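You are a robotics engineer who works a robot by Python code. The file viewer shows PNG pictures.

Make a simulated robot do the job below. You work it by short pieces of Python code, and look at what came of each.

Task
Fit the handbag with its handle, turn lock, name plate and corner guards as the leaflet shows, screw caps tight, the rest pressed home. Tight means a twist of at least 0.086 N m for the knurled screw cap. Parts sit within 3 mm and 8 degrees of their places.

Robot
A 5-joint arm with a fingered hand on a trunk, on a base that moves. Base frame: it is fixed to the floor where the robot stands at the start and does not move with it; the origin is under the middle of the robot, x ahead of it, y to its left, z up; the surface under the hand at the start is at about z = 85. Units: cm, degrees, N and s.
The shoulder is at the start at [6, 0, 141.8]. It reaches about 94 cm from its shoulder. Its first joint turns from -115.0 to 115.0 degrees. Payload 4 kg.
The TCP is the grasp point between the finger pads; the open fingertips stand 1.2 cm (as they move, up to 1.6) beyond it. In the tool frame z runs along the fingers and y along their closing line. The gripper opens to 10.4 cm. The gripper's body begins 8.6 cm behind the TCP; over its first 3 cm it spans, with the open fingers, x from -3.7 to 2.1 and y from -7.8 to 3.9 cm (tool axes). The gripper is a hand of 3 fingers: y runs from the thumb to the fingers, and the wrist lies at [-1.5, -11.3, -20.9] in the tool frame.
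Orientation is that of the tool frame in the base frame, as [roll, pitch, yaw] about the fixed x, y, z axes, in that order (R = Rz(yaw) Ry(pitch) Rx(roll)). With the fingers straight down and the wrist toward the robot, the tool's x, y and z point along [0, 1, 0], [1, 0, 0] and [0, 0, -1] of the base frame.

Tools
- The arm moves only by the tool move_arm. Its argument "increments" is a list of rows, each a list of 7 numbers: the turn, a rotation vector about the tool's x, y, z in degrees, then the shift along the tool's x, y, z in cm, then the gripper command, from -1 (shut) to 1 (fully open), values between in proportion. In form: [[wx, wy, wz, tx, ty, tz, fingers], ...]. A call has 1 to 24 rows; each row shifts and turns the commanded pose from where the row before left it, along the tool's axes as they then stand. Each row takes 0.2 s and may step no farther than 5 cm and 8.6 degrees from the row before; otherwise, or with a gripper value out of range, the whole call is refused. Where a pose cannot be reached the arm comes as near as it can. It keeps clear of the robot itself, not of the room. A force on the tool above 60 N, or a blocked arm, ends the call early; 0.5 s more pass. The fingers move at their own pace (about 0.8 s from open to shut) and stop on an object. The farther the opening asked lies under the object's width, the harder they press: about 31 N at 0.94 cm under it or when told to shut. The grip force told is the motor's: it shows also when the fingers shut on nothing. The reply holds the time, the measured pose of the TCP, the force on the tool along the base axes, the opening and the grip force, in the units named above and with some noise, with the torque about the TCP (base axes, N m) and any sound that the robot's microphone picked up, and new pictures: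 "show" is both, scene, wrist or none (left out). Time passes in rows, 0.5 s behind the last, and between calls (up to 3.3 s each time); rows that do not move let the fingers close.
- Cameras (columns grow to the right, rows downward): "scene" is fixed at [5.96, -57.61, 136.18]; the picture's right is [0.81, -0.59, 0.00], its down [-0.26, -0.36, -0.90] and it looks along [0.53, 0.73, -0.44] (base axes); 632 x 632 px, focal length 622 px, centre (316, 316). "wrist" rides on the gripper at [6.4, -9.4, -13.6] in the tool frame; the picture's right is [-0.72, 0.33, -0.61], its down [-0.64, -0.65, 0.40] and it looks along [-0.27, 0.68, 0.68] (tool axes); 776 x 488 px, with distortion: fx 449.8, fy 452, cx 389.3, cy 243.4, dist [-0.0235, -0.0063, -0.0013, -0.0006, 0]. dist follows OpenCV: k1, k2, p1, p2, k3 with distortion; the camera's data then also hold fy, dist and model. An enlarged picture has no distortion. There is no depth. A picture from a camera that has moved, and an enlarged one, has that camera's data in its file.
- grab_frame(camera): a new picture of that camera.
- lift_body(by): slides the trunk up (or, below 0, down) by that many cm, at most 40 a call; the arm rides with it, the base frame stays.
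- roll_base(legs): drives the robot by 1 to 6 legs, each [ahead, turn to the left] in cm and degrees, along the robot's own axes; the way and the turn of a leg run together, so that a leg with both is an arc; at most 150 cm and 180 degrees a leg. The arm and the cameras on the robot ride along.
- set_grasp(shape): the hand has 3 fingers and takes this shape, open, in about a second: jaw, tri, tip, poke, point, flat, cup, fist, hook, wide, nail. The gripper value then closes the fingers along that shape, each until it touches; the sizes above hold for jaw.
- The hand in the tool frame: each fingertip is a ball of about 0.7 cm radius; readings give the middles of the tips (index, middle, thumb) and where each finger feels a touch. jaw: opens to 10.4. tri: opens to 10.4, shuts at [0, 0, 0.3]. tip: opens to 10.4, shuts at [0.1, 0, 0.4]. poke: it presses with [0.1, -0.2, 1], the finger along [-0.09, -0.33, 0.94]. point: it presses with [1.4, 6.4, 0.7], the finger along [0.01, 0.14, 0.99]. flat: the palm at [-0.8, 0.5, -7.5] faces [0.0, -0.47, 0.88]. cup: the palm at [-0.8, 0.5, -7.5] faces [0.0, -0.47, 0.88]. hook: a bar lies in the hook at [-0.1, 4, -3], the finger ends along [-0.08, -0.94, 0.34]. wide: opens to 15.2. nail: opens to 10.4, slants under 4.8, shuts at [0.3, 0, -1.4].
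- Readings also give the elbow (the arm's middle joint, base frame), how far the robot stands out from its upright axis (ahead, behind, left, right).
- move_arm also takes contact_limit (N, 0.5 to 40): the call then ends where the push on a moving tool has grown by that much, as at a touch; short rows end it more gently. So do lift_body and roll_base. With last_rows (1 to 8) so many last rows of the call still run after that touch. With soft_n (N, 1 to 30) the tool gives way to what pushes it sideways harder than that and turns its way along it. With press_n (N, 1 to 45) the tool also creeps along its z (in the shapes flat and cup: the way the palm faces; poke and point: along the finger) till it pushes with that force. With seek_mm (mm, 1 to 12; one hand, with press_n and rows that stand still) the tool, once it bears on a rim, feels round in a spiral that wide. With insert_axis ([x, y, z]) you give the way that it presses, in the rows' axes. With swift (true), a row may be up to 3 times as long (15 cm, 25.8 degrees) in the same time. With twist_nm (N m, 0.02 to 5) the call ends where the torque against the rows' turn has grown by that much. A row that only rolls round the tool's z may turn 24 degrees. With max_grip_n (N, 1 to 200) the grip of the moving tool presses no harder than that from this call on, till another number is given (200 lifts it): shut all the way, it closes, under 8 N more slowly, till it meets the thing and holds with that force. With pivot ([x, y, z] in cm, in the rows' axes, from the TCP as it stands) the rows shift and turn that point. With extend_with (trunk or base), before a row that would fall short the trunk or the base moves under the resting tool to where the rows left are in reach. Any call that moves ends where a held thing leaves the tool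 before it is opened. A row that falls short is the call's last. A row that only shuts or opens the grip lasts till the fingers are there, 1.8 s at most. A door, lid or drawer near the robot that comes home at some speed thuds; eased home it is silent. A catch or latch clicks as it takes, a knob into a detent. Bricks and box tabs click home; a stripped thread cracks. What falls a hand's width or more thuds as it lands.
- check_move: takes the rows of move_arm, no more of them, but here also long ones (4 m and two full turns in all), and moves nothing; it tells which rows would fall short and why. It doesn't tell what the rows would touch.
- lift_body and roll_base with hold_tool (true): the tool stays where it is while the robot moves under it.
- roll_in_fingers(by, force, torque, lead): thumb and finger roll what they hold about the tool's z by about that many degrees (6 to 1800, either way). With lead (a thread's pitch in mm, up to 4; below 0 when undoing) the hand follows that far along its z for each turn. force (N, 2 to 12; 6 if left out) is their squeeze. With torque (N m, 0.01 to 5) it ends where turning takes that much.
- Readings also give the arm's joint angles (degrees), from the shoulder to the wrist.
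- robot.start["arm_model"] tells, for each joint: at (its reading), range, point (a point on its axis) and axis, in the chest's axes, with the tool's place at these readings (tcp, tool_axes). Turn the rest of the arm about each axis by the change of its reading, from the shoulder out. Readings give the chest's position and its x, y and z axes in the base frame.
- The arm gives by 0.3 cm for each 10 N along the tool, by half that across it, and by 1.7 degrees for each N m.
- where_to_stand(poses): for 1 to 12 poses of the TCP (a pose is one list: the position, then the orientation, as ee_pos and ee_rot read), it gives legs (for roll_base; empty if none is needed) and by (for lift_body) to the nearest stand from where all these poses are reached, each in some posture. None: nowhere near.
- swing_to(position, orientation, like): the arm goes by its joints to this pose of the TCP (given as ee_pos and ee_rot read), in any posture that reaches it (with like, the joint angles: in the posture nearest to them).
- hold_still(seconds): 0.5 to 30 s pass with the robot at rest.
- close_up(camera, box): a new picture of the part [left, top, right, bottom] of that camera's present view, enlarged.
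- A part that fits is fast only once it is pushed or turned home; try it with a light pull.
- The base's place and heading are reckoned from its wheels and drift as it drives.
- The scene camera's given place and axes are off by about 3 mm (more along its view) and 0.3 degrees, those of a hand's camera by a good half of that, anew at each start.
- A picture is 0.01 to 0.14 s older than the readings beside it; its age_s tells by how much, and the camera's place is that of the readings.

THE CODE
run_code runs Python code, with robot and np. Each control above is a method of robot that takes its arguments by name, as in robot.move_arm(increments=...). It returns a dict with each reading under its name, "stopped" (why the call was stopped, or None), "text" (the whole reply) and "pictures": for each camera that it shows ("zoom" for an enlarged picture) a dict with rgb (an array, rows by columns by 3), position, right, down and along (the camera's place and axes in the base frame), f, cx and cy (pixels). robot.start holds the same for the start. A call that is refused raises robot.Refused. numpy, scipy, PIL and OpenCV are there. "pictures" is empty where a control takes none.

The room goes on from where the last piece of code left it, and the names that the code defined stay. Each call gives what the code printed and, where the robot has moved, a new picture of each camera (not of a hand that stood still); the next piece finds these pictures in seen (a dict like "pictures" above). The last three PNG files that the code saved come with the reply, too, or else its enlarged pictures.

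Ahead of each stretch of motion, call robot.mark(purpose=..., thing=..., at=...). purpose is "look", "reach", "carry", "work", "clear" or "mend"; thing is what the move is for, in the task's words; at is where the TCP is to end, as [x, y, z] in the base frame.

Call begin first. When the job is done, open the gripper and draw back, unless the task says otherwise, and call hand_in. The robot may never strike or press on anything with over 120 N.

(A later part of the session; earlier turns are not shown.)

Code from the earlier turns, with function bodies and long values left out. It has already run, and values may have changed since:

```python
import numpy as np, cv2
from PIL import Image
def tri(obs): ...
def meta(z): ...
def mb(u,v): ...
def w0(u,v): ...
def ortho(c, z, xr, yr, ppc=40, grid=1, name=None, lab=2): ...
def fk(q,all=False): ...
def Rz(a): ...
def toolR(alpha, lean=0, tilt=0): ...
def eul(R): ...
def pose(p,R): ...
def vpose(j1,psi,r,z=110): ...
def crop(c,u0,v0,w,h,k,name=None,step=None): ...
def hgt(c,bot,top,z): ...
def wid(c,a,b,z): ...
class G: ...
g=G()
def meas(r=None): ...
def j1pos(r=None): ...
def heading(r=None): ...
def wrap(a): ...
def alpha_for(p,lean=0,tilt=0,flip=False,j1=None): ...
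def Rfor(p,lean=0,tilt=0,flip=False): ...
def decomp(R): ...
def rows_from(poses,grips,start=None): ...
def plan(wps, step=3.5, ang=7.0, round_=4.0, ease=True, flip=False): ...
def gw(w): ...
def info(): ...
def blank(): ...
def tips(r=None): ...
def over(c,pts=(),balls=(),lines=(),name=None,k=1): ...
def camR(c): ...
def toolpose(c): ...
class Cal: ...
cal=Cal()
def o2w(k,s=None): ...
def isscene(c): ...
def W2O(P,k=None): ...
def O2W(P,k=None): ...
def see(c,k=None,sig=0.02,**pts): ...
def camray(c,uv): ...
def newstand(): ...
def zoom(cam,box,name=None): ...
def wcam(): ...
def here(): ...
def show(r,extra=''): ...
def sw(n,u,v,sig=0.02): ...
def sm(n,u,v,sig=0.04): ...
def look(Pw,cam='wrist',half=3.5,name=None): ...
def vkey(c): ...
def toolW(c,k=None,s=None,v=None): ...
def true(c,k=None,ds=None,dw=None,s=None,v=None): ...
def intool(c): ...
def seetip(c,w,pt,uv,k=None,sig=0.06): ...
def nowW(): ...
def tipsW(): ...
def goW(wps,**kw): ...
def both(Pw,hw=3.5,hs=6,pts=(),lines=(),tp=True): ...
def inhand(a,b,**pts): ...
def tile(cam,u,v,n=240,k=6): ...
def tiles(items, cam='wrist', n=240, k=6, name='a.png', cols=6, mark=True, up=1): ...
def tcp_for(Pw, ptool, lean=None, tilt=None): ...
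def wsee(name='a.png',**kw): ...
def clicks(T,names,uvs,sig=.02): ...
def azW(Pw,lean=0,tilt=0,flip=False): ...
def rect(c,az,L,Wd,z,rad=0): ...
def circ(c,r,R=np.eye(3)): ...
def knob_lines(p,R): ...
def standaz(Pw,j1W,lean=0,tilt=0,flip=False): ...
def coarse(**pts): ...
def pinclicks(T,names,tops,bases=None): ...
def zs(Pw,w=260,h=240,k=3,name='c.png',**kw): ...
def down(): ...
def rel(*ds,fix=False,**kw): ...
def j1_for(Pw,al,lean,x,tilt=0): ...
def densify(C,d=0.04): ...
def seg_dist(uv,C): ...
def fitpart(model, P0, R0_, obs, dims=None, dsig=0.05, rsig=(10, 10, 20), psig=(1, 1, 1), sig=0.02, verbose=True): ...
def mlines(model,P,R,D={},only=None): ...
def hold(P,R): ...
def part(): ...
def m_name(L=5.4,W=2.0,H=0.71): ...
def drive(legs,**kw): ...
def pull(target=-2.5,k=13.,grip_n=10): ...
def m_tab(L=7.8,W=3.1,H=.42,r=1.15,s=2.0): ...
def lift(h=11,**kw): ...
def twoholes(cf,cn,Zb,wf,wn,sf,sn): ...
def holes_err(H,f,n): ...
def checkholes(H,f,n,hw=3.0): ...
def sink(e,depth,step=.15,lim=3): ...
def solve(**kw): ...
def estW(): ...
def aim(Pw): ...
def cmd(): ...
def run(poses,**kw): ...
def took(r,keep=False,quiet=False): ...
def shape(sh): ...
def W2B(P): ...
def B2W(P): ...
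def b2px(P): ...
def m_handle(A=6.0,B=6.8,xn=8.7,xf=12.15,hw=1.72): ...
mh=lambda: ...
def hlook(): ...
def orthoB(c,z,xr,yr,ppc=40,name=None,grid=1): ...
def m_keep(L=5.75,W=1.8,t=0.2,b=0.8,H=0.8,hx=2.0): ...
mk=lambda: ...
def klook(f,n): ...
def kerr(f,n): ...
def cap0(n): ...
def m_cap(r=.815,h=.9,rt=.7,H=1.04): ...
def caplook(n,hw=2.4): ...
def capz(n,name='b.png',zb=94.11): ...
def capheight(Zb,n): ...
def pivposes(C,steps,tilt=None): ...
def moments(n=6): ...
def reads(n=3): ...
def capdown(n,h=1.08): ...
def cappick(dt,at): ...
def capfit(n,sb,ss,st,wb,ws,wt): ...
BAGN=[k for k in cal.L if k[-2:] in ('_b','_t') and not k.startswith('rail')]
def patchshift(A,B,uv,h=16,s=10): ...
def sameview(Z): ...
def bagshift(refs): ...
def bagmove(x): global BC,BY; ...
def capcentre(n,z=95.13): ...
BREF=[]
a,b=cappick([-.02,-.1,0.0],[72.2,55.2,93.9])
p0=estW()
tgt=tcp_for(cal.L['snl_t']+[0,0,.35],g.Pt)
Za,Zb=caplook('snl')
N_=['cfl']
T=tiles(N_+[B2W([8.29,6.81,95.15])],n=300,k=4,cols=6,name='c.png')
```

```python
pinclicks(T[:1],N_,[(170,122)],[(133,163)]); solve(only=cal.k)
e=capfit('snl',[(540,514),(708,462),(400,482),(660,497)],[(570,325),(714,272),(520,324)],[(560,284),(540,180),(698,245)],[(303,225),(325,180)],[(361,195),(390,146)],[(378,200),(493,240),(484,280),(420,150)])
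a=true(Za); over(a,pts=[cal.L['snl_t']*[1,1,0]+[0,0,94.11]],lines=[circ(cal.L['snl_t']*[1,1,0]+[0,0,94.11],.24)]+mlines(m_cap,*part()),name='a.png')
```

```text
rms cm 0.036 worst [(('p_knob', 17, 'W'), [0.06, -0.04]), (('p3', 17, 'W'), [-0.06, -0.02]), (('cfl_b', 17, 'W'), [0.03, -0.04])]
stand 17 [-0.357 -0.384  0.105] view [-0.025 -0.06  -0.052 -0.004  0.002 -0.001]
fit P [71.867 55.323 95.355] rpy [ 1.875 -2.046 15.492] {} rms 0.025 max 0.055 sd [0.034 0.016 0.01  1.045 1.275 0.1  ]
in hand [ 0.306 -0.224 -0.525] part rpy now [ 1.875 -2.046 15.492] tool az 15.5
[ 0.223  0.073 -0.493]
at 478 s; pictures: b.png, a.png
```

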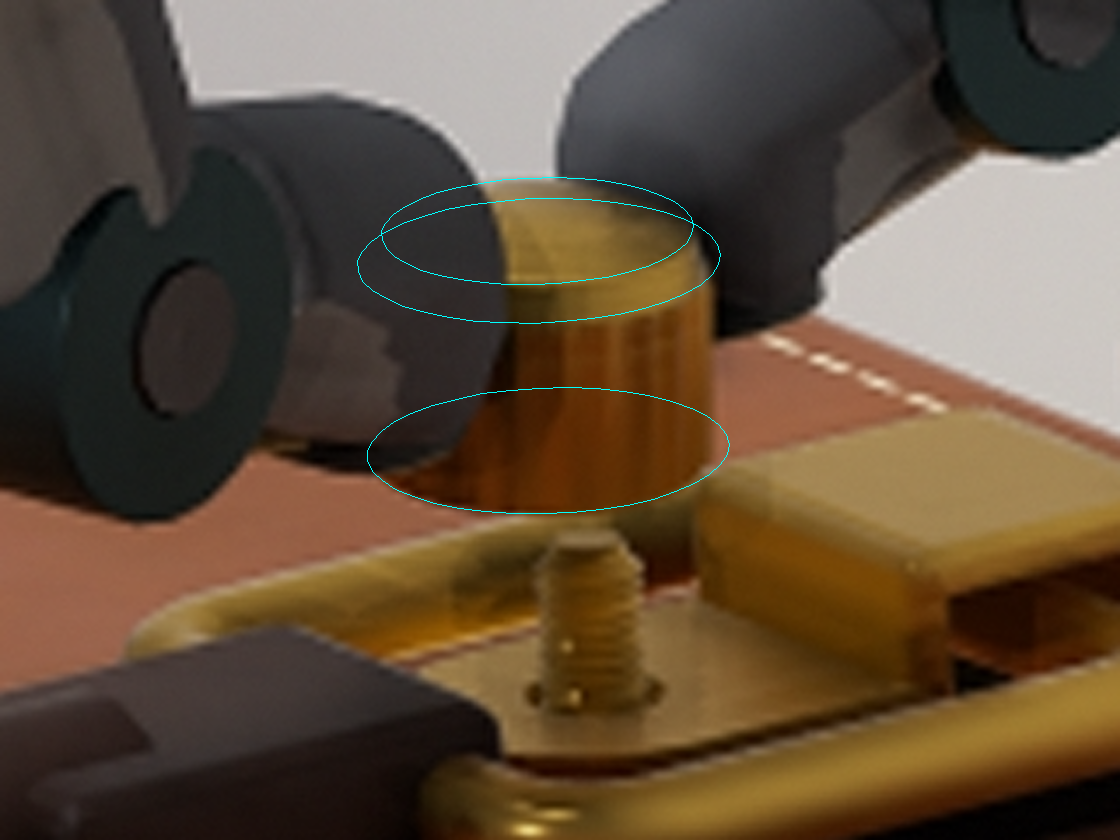

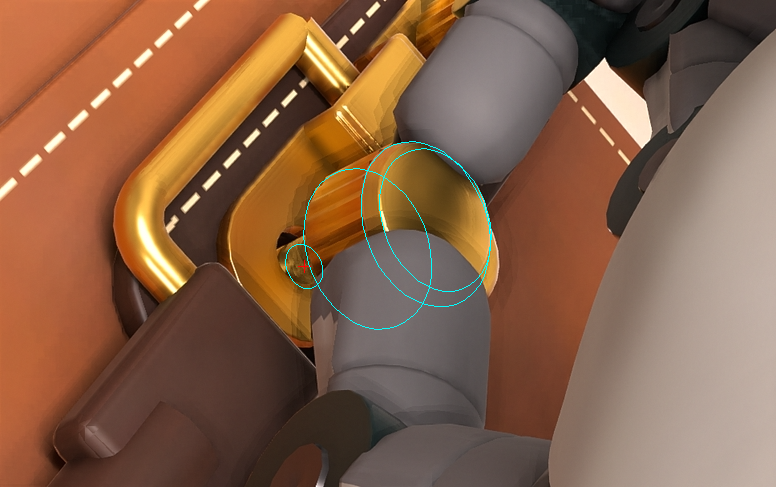

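```python
cal.L['snl_h']=cal.L['snl_t']*[1,1,0]+[0,0,94.11]; cal.L['snr_h']=cal.L['snr_t']*[1,1,0]+[0,0,94.11]; BAGN+=['snl_h','snr_h']
see(Za,sig=.025,snl_h=(298,260)); solve(only=cal.k)
e=capfit('snl',[(540,514),(708,462),(400,482),(660,497)],[(570,325),(714,272),(520,324)],[(560,284),(540,180),(698,245)],[(303,225),(325,180)],[(361,195),(390,146)],[(378,200),(493,240),(484,280),(420,150)])
r=rel([e[0]*.6,e[1]*.6,-0.1],[e[0]*.4,e[1]*.4,-.17],[0,0,0],grip=-1)
Za,Zb=caplook('snl'); over(true(Za),lines=[circ(cal.L['snl_h'],.24)]+mlines(m_cap,*part()),name='a.png'); T=tiles(N_,n=280,k=5,cols=6,name='c.png')
```

```text
rms cm 0.037 worst [(('p_knob', 17, 'W'), [0.06, -0.04]), (('p3', 17, 'W'), [-0.06, -0.02]), (('cfl_b', 17, 'W'), [0.03, -0.04])]
stand 17 [-0.391 -0.447  0.155] view [-0.077 -0.103  0.062 -0.013  0.009  0.037]
fit P [71.844 55.261 95.38 ] rpy [ 1.845 -2.396 15.568] {} rms 0.026 max 0.066 sd [0.035 0.017 0.01  1.065 1.323 0.1  ]
in hand [ 0.265 -0.152 -0.431] part rpy now [ 1.845 -2.396 15.568] tool az 15.6
[ 0.245  0.135 -0.518]
t 479.1 odo [72.93 55.57 94.55] W [72.47 55.32 94.55] azW 15.4 lean -0.0 tilt -3.0 F [-0.1, 0.1, 0.1] M [0.04, 0.0, 0.03] w 0.89 gf 6.0  
    touch: [[0.31, 0.74, -1.19], -, [0.31, -0.87, -1.4]]
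    stops so far: 1
cap [72.126 55.427 95.077] [ 2.153 -2.333 15.374]
at 479 s; pictures: scene, wrist, b.png, a.png, c.png
```

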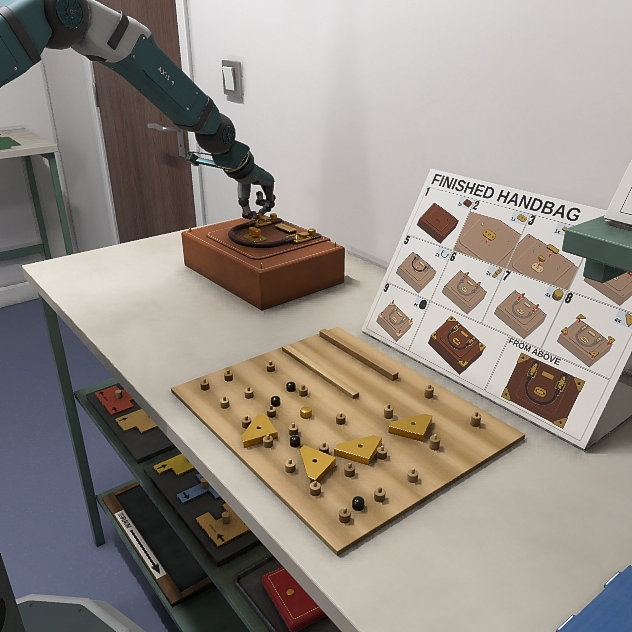

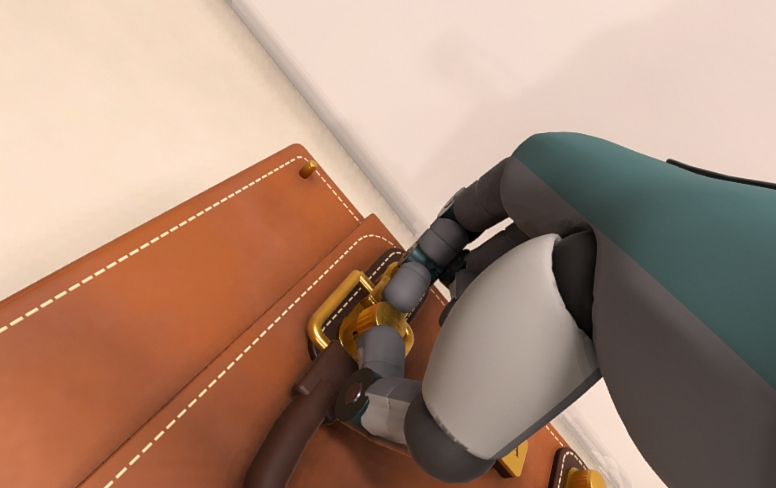

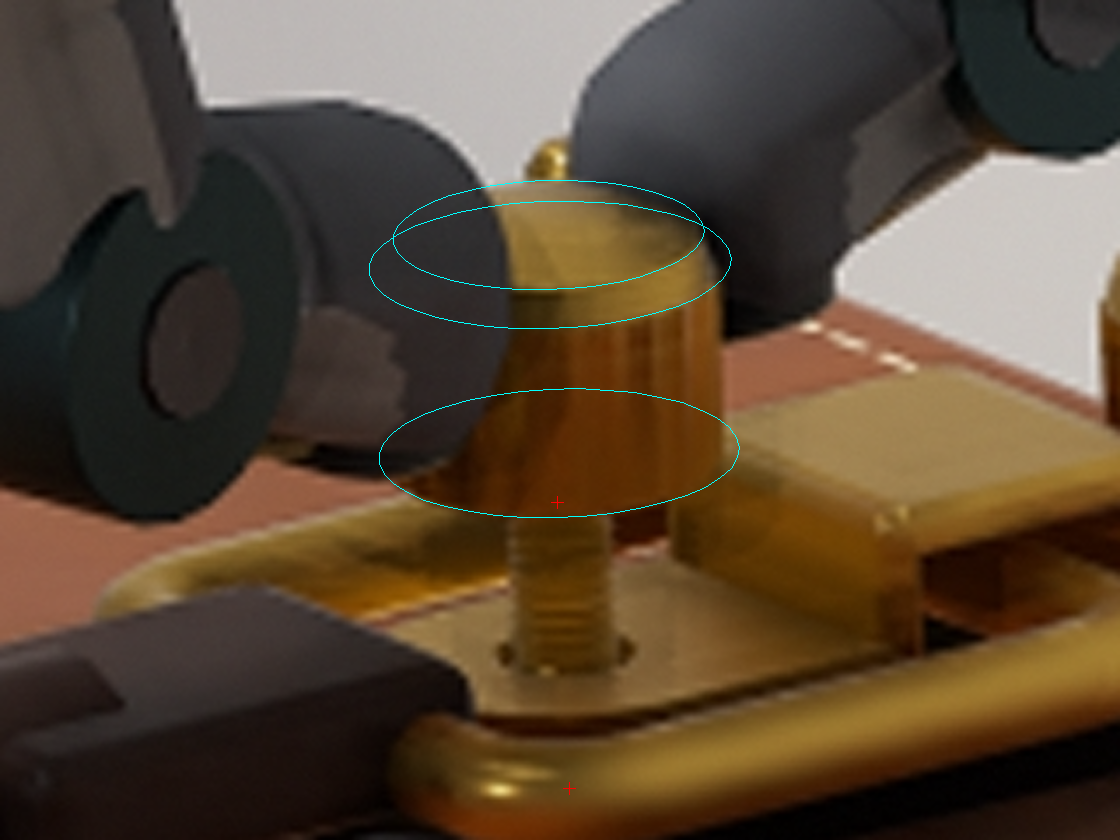

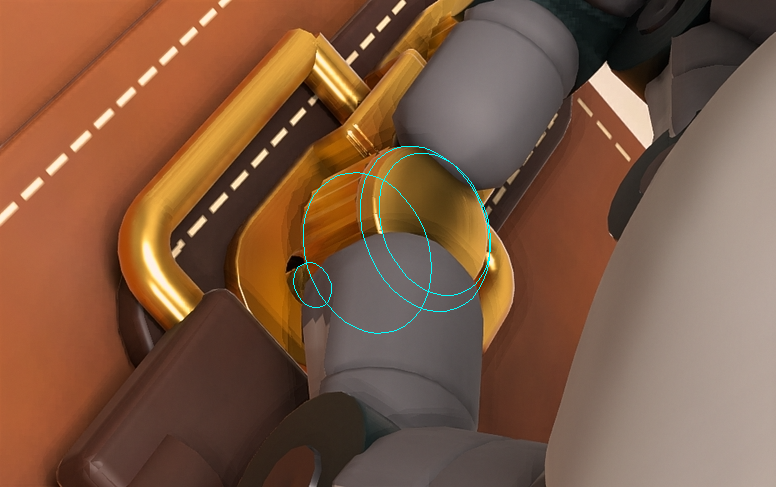

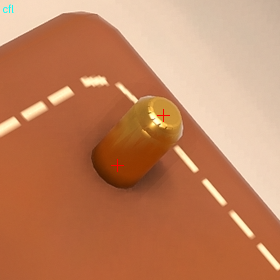

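```python
r=rel([0,0,-0.12],*[[0,0,-.11]]*7,contact_limit=2.5,grip=-1)
Za,Zb=caplook('snl'); Zb=capz('snl')
```

```text
t 480.9 odo [72.92 55.43 94.04] W [72.46 55.17 94.04] azW 15.4 lean -0.1 tilt -2.9 F [1.5, -1.0, -0.7] M [0.01, 0.03, 0.01] w 0.79 gf 3.6 STOP: stopped in row 6: the force on the tool changed by as much as was asked; the commanded pose now lies on the row's line, as far along as the tool got 
    touch: [[0.03, 0.57, -0.76], -, [0.16, -0.9, -0.84]]
    stops so far: 1
    stopped in row 6: the force on the tool changed by as much as was asked; the commanded pose now lies on the row's line, as far along as the tool got
cap [72.224 55.384 94.464] [ 2.089 -2.244 15.366]
at 481 s; pictures: scene, wrist, a.png, b.png
```

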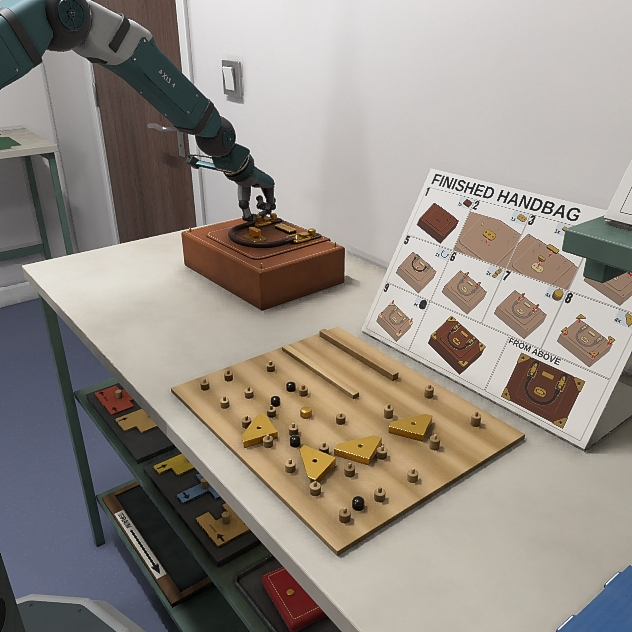

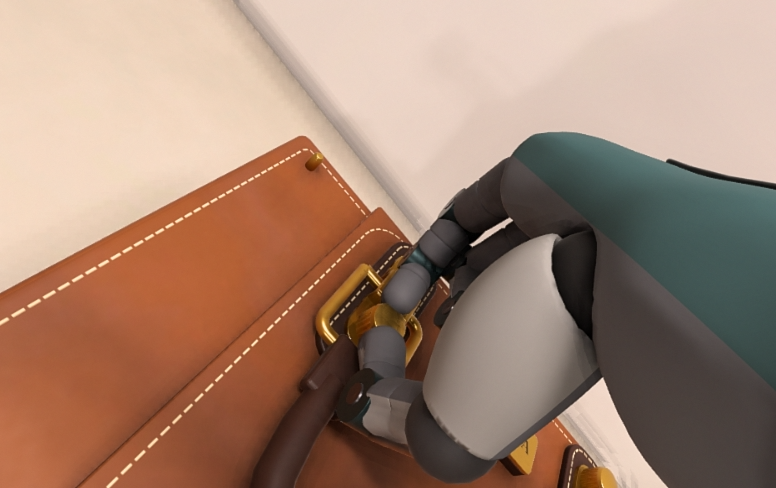

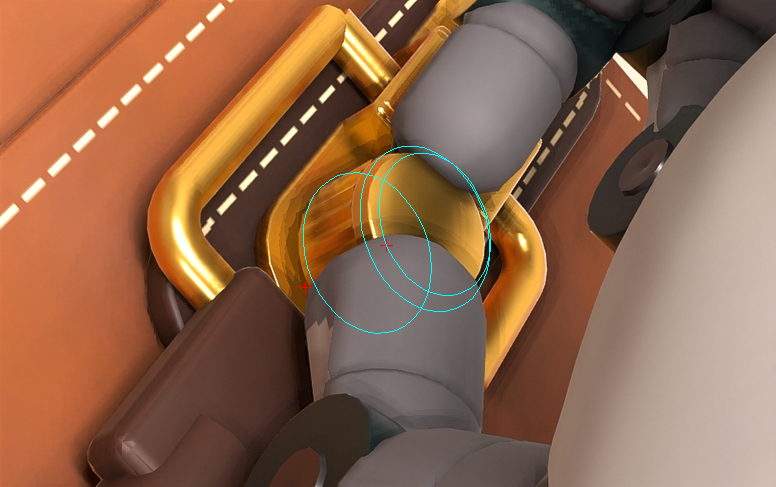

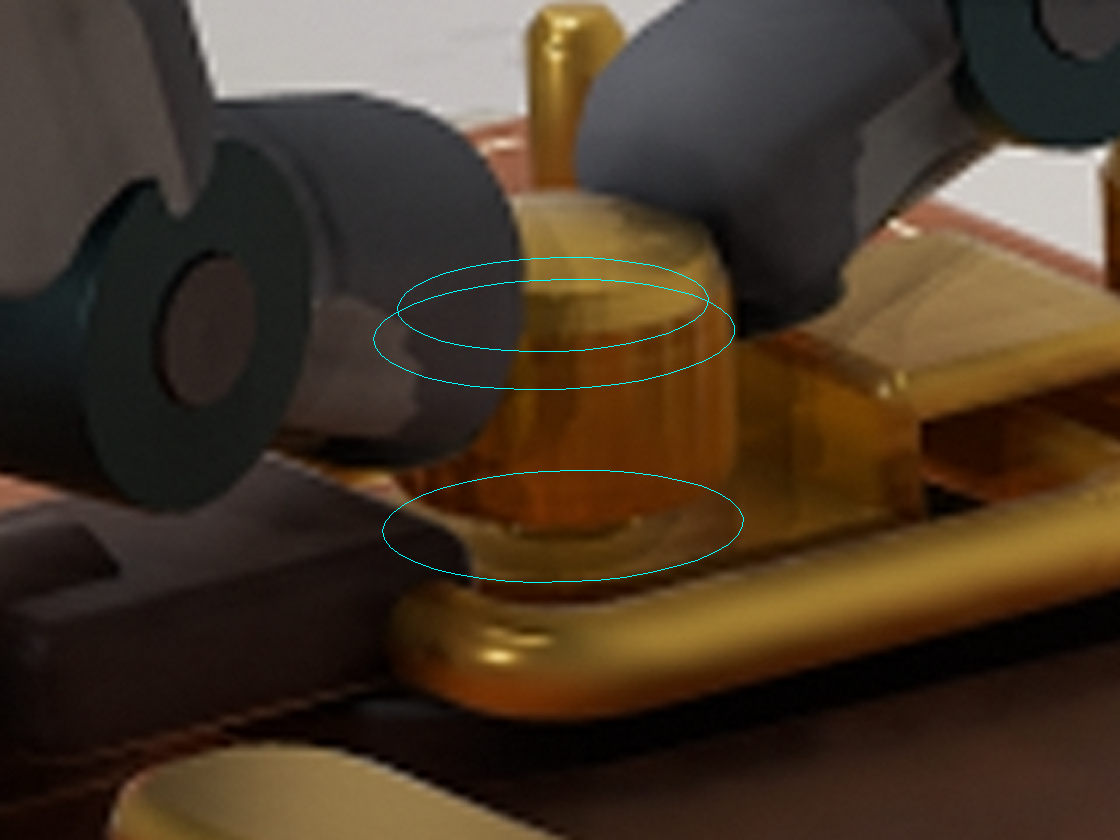

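```python
robot.mark(purpose='work',thing='knurled screw cap',at=[72.4,55.2,94.0])
r=rel([-0.05,0,-0.04],grip=-1)
r=robot.roll_in_fingers(by=450,force=7,lead=0.2); took(r); print(r['fingertips'])
Zb=capz('snl'); Za=look(cal.L['snl_t'],'wrist',2.4,'a.png')
```

```text
t 481.6 odo [72.9  55.43 94.03] W [72.44 55.18 94.03] azW 15.4 lean -0.1 tilt -3.0 F [1.9, -0.6, -0.2] M [-0.03, 0.01, 0.0] w 0.84 gf 4.9  
    touch: [[-0.01, 0.74, -0.67], -, [0.24, -0.9, -0.76]]
    stops so far: 1
t 505.9 odo [72.79 55.55 93.97] W [72.33 55.3  93.97] azW 15.5 lean -0.1 tilt -3.0 F [0.3, 0.4, 0.1] M [0.0, 0.0, 0.0] w 1.61 gf 0.0  
    stops so far: 1
    fingers rolled: 450.0
    strokes: 12
[[0.76, 1.64, -1.35], [-0.9, -0.35, -4.75], [-0.27, -1.52, -1.47]]
at 506 s; pictures: scene, wrist, b.png, a.png
```

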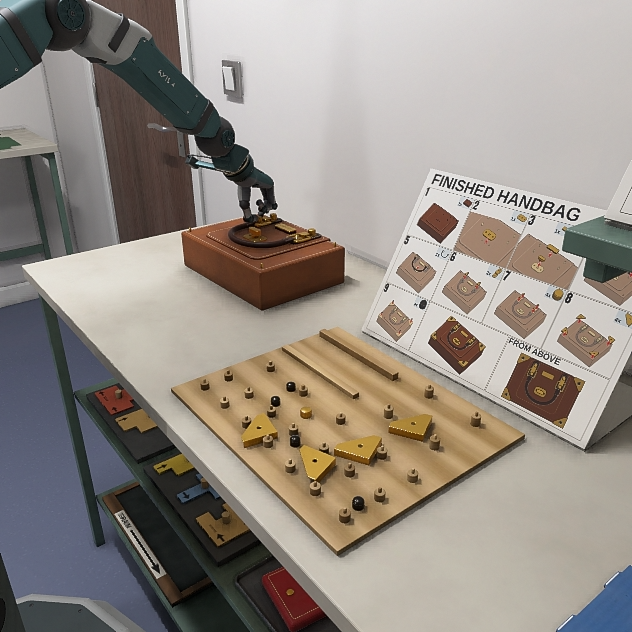

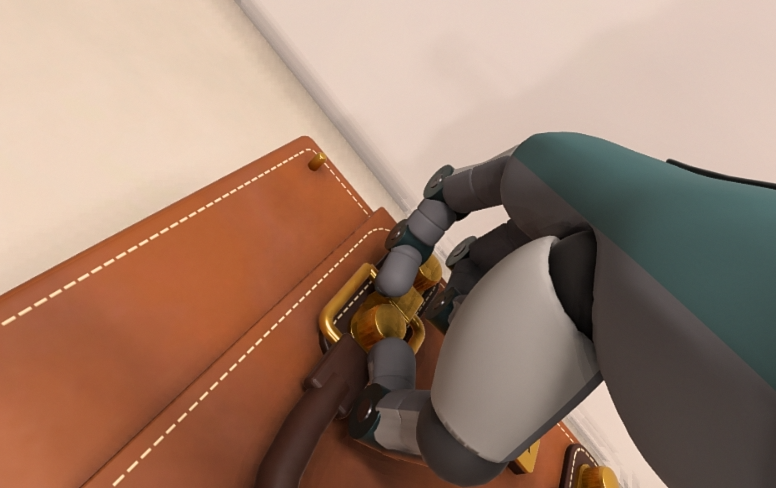

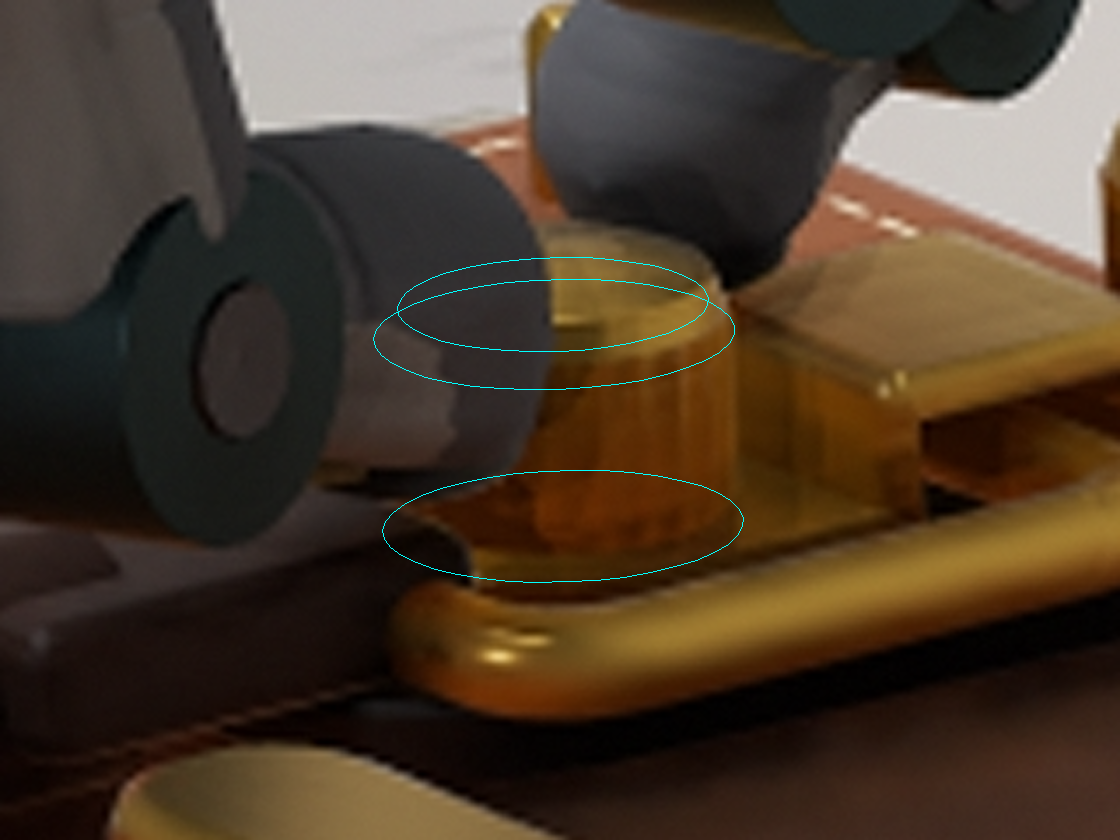

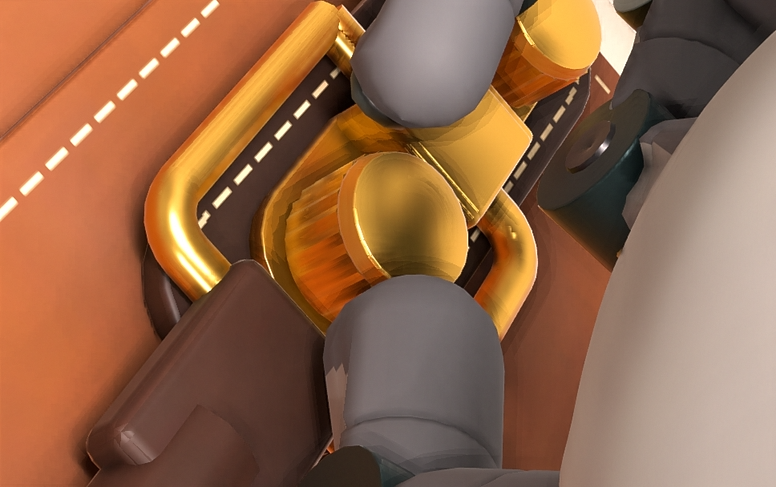

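```python
import inspect
robot.mark(purpose="work",thing="knurled screw cap",at=[float(v) for v in W2O(np.array([72.35,55.25,93.9]))] if True else None)
r=robot.roll_in_fingers(by=500,force=8,lead=0.1)
took(r)
print(r['text'])
print(capz('snl'))
```

```text
t 535.7 odo [72.87 55.63 93.88] W [72.42 55.38 93.88] azW 15.4 lean 0.0 tilt -3.1 F [-0.5, -0.3, 4.7] M [-0.01, -0.01, -0.01] w 0.73 gf 8.8 STOP: the wrist has no room to roll 
    mean force: [0.79, 0.14, 4.12]
    touch: [[0.44, 0.51, -0.75], -, [0.1, -0.88, -0.84]]
    stops so far: 1
    fingers rolled: 427.0
    strokes: 11
    stopped: the wrist has no room to roll
time_s: 535.7
ee_pos: [72.99, 55.69, 93.79]
ee_rot: [177.1, 0.0, 105.3]
force: [-0.5, -0.3, 4.7]
mean force: [0.79, 0.14, 4.12]
moment: [-0.01, -0.01, -0.01]
gripper_width: 0.73
grasp_force: 8.8
shape: nail
fingertips: [[0.39, 0.91, -1.43], [-0.74, -0.32, -5.82], [0.27, -1.22, -1.58]]
touch: [[0.44, 0.51, -0.75], -, [0.1, -0.88, -0.84]]
joint angles: [33.6, 56.9, 0.0, 75.5, 0.0, 7.6, -0.1]
elbow: [33.86, 43.55, 135.54]
trunk travel left (down, up): [-71.2, 27.8]
robot x, y, heading: [0.49, 30.74, 48.7]
stands out: [71.3, 28.6, 32.6, 42.2]
chest position: [0.19, 30.82, 119.89]
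chest axes: [[0.6584, 0.7527, 0.0003], [-0.7527, 0.6584, -0.0002], [-0.0004, -0.0001, 1.0]]
stops so far: 1
fingers rolled: 427.0
strokes: 11
stopped: the wrist has no room to roll
{'position': array([  5.96, -57.61, 136.18]), 'right': array([ 0.809, -0.588,  0.   ]), 'down': array([-0.261, -0.359, -0.896]), 'along': array([ 0.526,  0.725, -0.444]), 'f': 29895.950000000004, 'cx': 3329.9000000000005, 'cy': 5021.8, 'age_s': 0.094, 'rgb': array([[[77, 66, 59],
        [77, 66, 59],
        [77, 66, 59],
        ...,
        [19, 25, 26],
        [19, 25, 26],
        [19, 25, 26]],

       [[77, 66, 59],
        [77, 66, 59],
        [77, 66, 59],
        ...,
        [19, 25, 26],
        [19, 25, 26],
        [19, 25, 26]],

       [[77, 66, 59],
        [77, 66, 59],
        [77, 66, 59],
        ...,
        [19, 25, 26],
        [19, 25, 26],
        [19, 25, 26]],

       ...,

       [[16,  5,  2],
        [16,  5,  2],
        [16,  5,  2],
        ...,
        [75, 48, 36],
        [75, 48, 36],
        [75, 48, 36]],

       [[16,  5,  2],
        [16,  5,  2],
        [16,  5,  2],
        ...,
        [75, 48, 36],
        [75, 48, 36],
        [75, 48, 36]],

       [[16,  5,  2],
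        [16,  5,  2],
        [16,  5,  2],
        ...,
        [75, 48, 36],
        [75, 48, 36],
        [75, 48, 36]]], shape=(840, 1120, 3), dtype=uint8), 'k': 17}
at 536 s; pictures: scene, wrist, b.png
```

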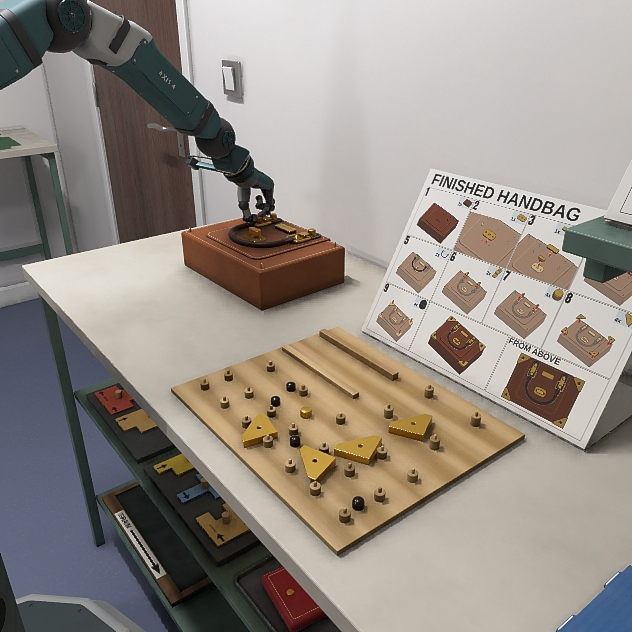

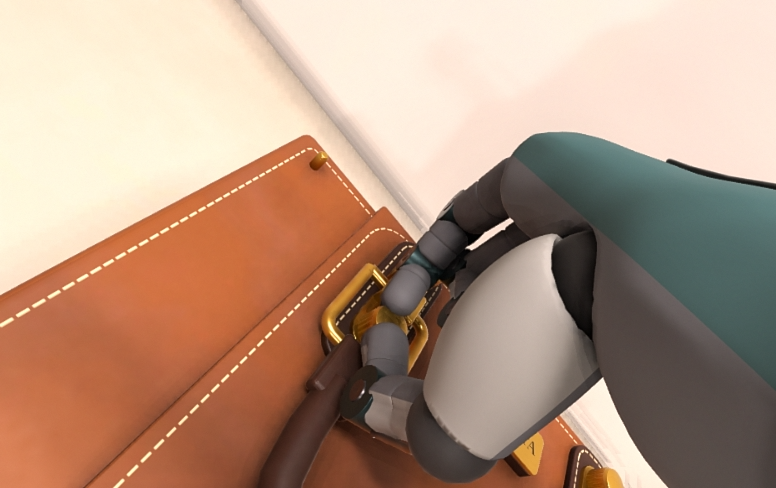

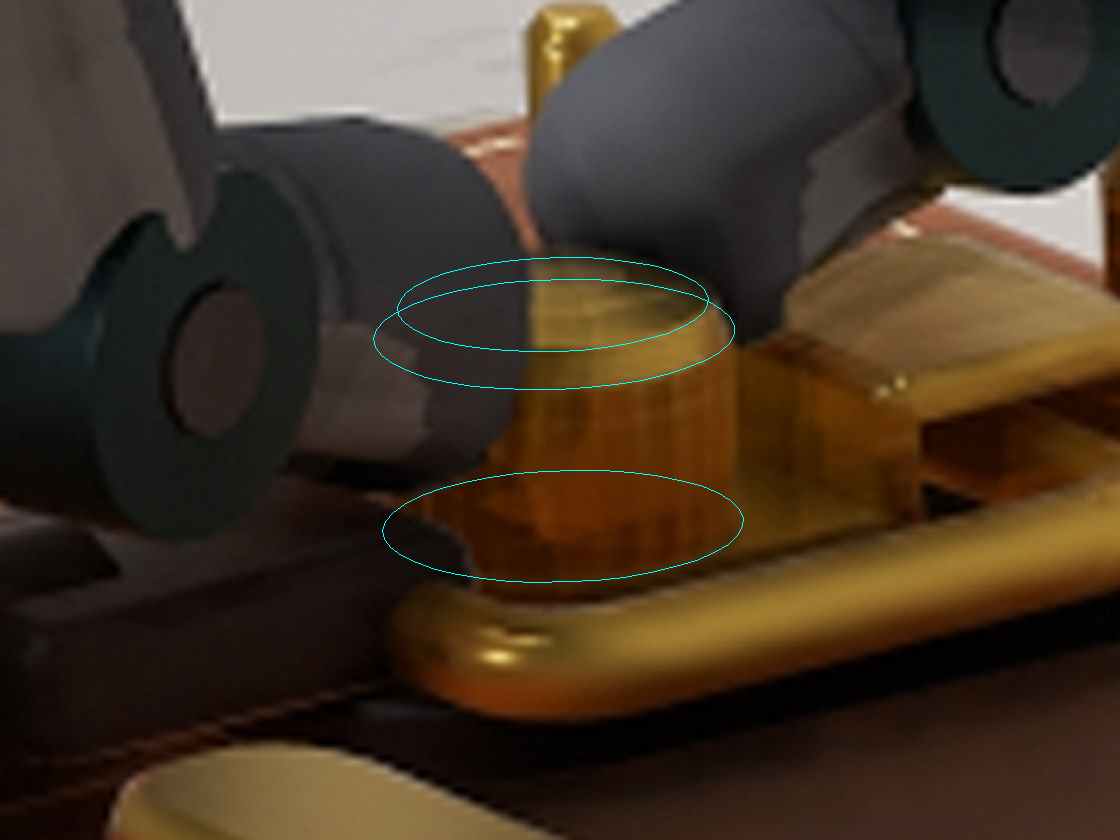

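```python
import dis,io
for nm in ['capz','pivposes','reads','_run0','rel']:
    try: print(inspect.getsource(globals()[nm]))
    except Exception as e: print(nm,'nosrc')
print([k for k in cal.L])
g.cam=seen['wrist'] if False else g.cam
rr=robot.grab_frame(camera='wrist')
print(g.cam.keys(), g.st['ee_pos'])
T=tiles(['cfl_t','sfl_t','cnl_t','cfr_t','snr_t'])
```

```text
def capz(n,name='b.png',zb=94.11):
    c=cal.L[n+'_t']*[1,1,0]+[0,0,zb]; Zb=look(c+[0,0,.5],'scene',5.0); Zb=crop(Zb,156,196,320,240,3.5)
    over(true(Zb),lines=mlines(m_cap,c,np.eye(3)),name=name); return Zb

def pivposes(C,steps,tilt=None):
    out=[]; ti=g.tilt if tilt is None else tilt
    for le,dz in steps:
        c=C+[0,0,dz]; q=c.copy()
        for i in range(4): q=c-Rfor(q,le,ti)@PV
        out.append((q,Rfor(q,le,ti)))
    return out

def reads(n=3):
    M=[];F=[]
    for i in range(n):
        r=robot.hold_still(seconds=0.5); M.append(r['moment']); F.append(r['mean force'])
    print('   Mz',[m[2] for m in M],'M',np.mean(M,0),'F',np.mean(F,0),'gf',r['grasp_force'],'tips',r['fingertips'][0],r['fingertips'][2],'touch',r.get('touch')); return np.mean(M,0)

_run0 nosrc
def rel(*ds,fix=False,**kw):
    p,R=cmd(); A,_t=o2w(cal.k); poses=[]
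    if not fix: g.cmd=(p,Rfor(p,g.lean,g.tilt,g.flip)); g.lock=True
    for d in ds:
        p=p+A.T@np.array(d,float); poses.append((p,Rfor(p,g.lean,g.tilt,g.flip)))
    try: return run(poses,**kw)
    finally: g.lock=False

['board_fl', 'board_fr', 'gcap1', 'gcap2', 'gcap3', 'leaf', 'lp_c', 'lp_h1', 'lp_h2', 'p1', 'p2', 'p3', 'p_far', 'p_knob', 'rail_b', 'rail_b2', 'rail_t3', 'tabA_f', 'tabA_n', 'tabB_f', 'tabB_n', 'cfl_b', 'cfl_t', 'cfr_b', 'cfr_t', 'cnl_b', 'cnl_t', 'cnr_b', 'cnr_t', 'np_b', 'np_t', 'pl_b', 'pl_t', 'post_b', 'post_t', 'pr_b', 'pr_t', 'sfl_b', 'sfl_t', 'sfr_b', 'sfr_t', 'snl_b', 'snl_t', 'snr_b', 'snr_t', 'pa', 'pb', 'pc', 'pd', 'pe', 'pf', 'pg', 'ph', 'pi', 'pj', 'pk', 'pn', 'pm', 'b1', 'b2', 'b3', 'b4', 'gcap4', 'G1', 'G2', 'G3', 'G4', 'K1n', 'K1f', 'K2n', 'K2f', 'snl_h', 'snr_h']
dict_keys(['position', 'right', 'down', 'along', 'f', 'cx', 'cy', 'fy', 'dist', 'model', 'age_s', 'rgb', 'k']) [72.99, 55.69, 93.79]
at 536 s; pictures: a.png
```

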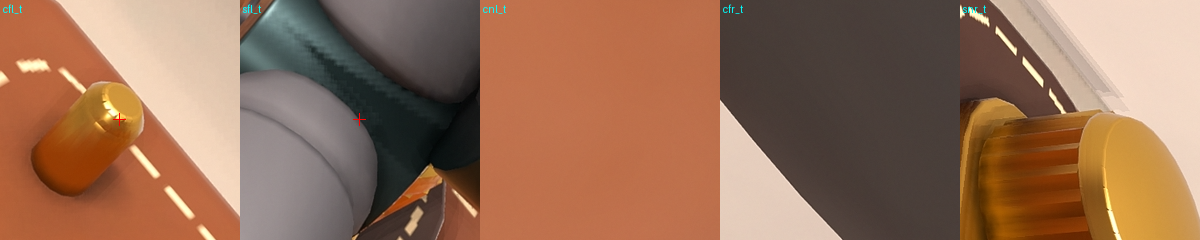

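```python
refs=[(BREF[0],[cal.L['cnr_t']-[0,0,.3],B2W(np.array([-10.3,-14.8,0])) if False else np.array([59.3,33.6,93.2])]),(BREF[1],[cal.L['cfr_t']-[0,0,.3],cal.L['sfr_t']]),(BREF[2],[cal.L['cnl_t']-[0,0,.3]]),(BREF[3],[cal.L['cfl_t']-[0,0,.3]])]
x=bagshift(refs)
I=Image.new('RGB',(1264,1264))
for i,Z in enumerate(BREF):
    I.paste(Image.fromarray(Z['rgb']).resize((632,632)),((i%2)*632,(i//2)*632))
I.save('a.png')
```

```text
bag shift [ 0.002 -0.003 -0.011] n 2 rms 0.000 [[0.0, 0.0], [0.25, 0.0]]
at 536 s; pictures: a.png
```

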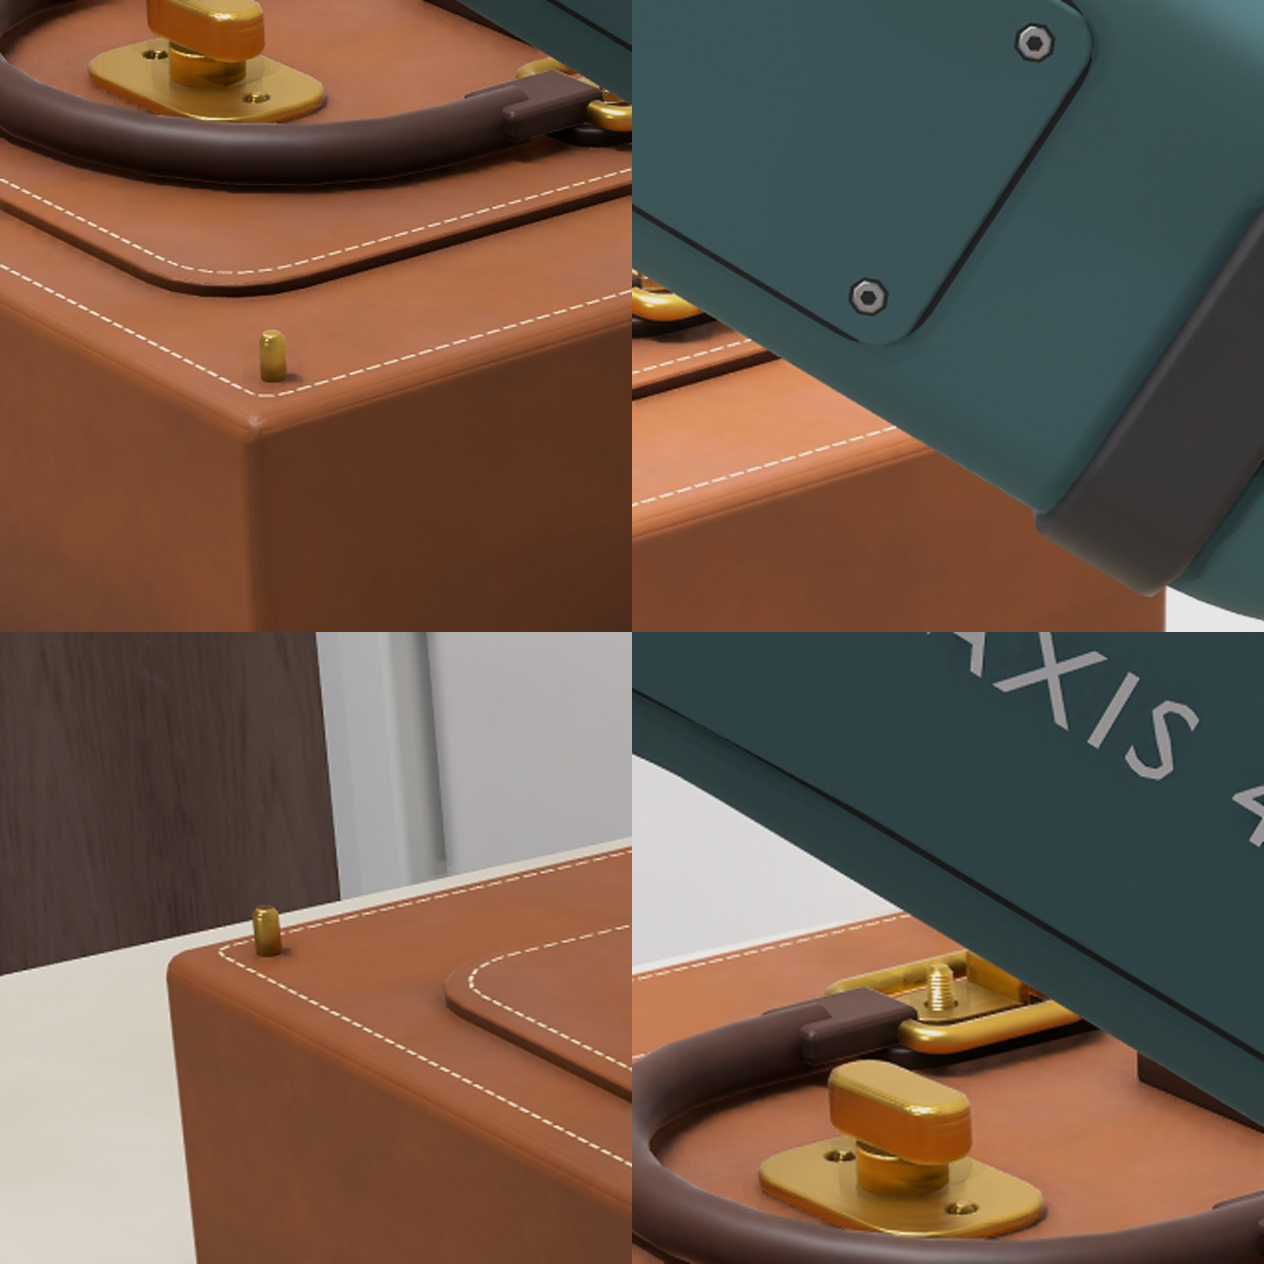

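```python
pinclicks(T[:1],['cfl'],[(121,103)]); solve(only=cal.k)
CP=capcentre('snl'); print(CP, pivposes(CP,[(0,0)])[0][0], here()[0])
```

```text
rms cm 0.036 worst [(('p_knob', 17, 'W'), [0.06, -0.04]), (('p3', 17, 'W'), [-0.06, -0.02]), (('cfl_b', 17, 'W'), [0.03, -0.04])]
stand 17 [-0.399 -0.469  0.161] view [-0.035 -0.079 -0.064 -0.005  0.003 -0.001]
cap axis in tool [ 0.177 -0.171 -1.324] TCP [72.369 55.289 93.817]
[72.594 55.741 95.194] [72.841 55.529 94.002] [72.873 55.635 93.882]
at 536 s; pictures: none, as the robot has not moved
```

```python
robot.mark(purpose="work",thing="knurled screw cap",at=[72.84,55.53,94.0])
r=run(pivposes(CP,[(0,0)]*4),grip=[gw(1.9),gw(1.9),-1,-1],max_grip_n=21)
print(r['grasp_force'],r['fingertips'],r.get('touch'))
reads(2)
Zb=capz('snl')
```

```text
t 537.3 odo [72.86 55.62 93.93] W [72.39 55.35 93.93] azW 15.5 lean -0.2 tilt -3.0 F [-1.2, 2.7, 1.3] M [-0.03, -0.02, -0.02] w 0.73 gf 21.1  
    mean force: [-1.38, 3.11, 0.78]
    touch: [[0.46, 0.65, -0.7], -, [0.36, -0.77, -0.87]]
    stops so far: 1
21.1 [[0.47, 0.98, -1.33], [-0.91, -0.37, -5.65], [0.27, -1.25, -1.38]] [[0.46, 0.65, -0.7], None, [0.36, -0.77, -0.87]]
   Mz [-0.04, -0.02] M [-0.02  -0.025 -0.03 ] F [-1.8   3.43  1.34] gf 21.2 tips [0.47, 0.98, -1.33] [0.27, -1.25, -1.38] touch [[0.55, 0.59, -0.76], None, [0.31, -0.77, -0.84]]
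at 538 s; pictures: scene, wrist, b.png
```

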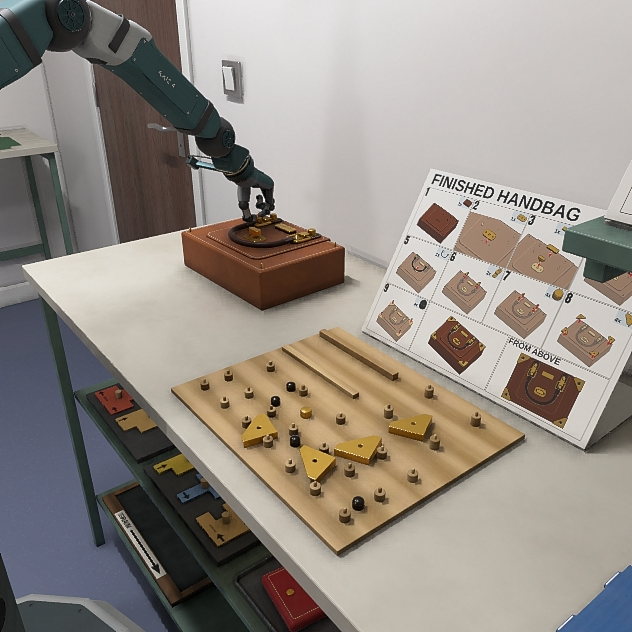

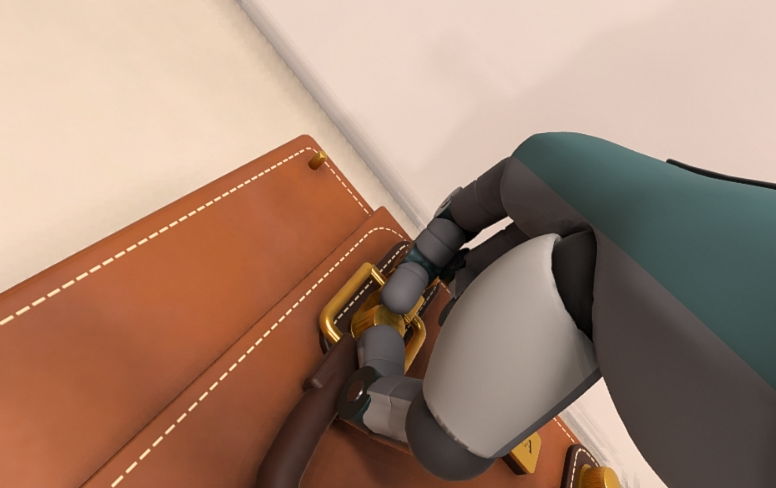

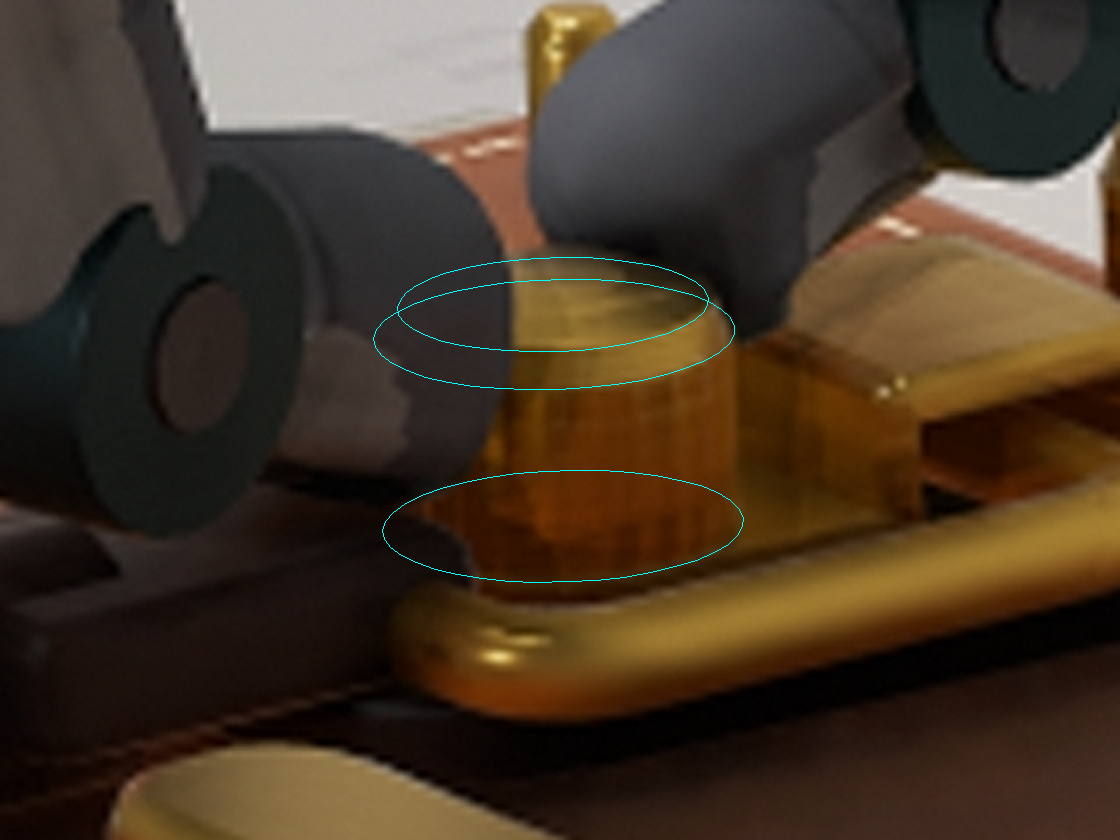

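```python
CP=CP+[-0.04,0.08,0]
r=run(pivposes(CP,[(2,0),(4,0),(6,0),(8,0),(10,0)]),grip=-1,max_grip_n=22)
M=reads(4)
Zb=capz('snl')
```

```text
t 539.7 odo [72.66 55.59 93.84] W [72.19 55.32 93.84] azW 2.7 lean 9.8 tilt -3.0 F [-2.9, 2.8, 1.2] M [-0.11, -0.04, -0.08] w 0.66 gf 21.9  
    touch: [[0.43, 0.57, -0.84], -, [0.18, -0.81, -0.82]]
    stops so far: 1
   Mz [-0.02, 0.09, 0.09, 0.13] M [-0.095 -0.018  0.072] F [-2.633  4.45   0.588] gf 21.9 tips [0.5, 1.02, -1.3] [-0.01, -1.34, -1.52] touch [[0.26, 0.57, -0.81], None, [0.11, -0.81, -0.9]]
at 542 s; pictures: scene, wrist, b.png
```

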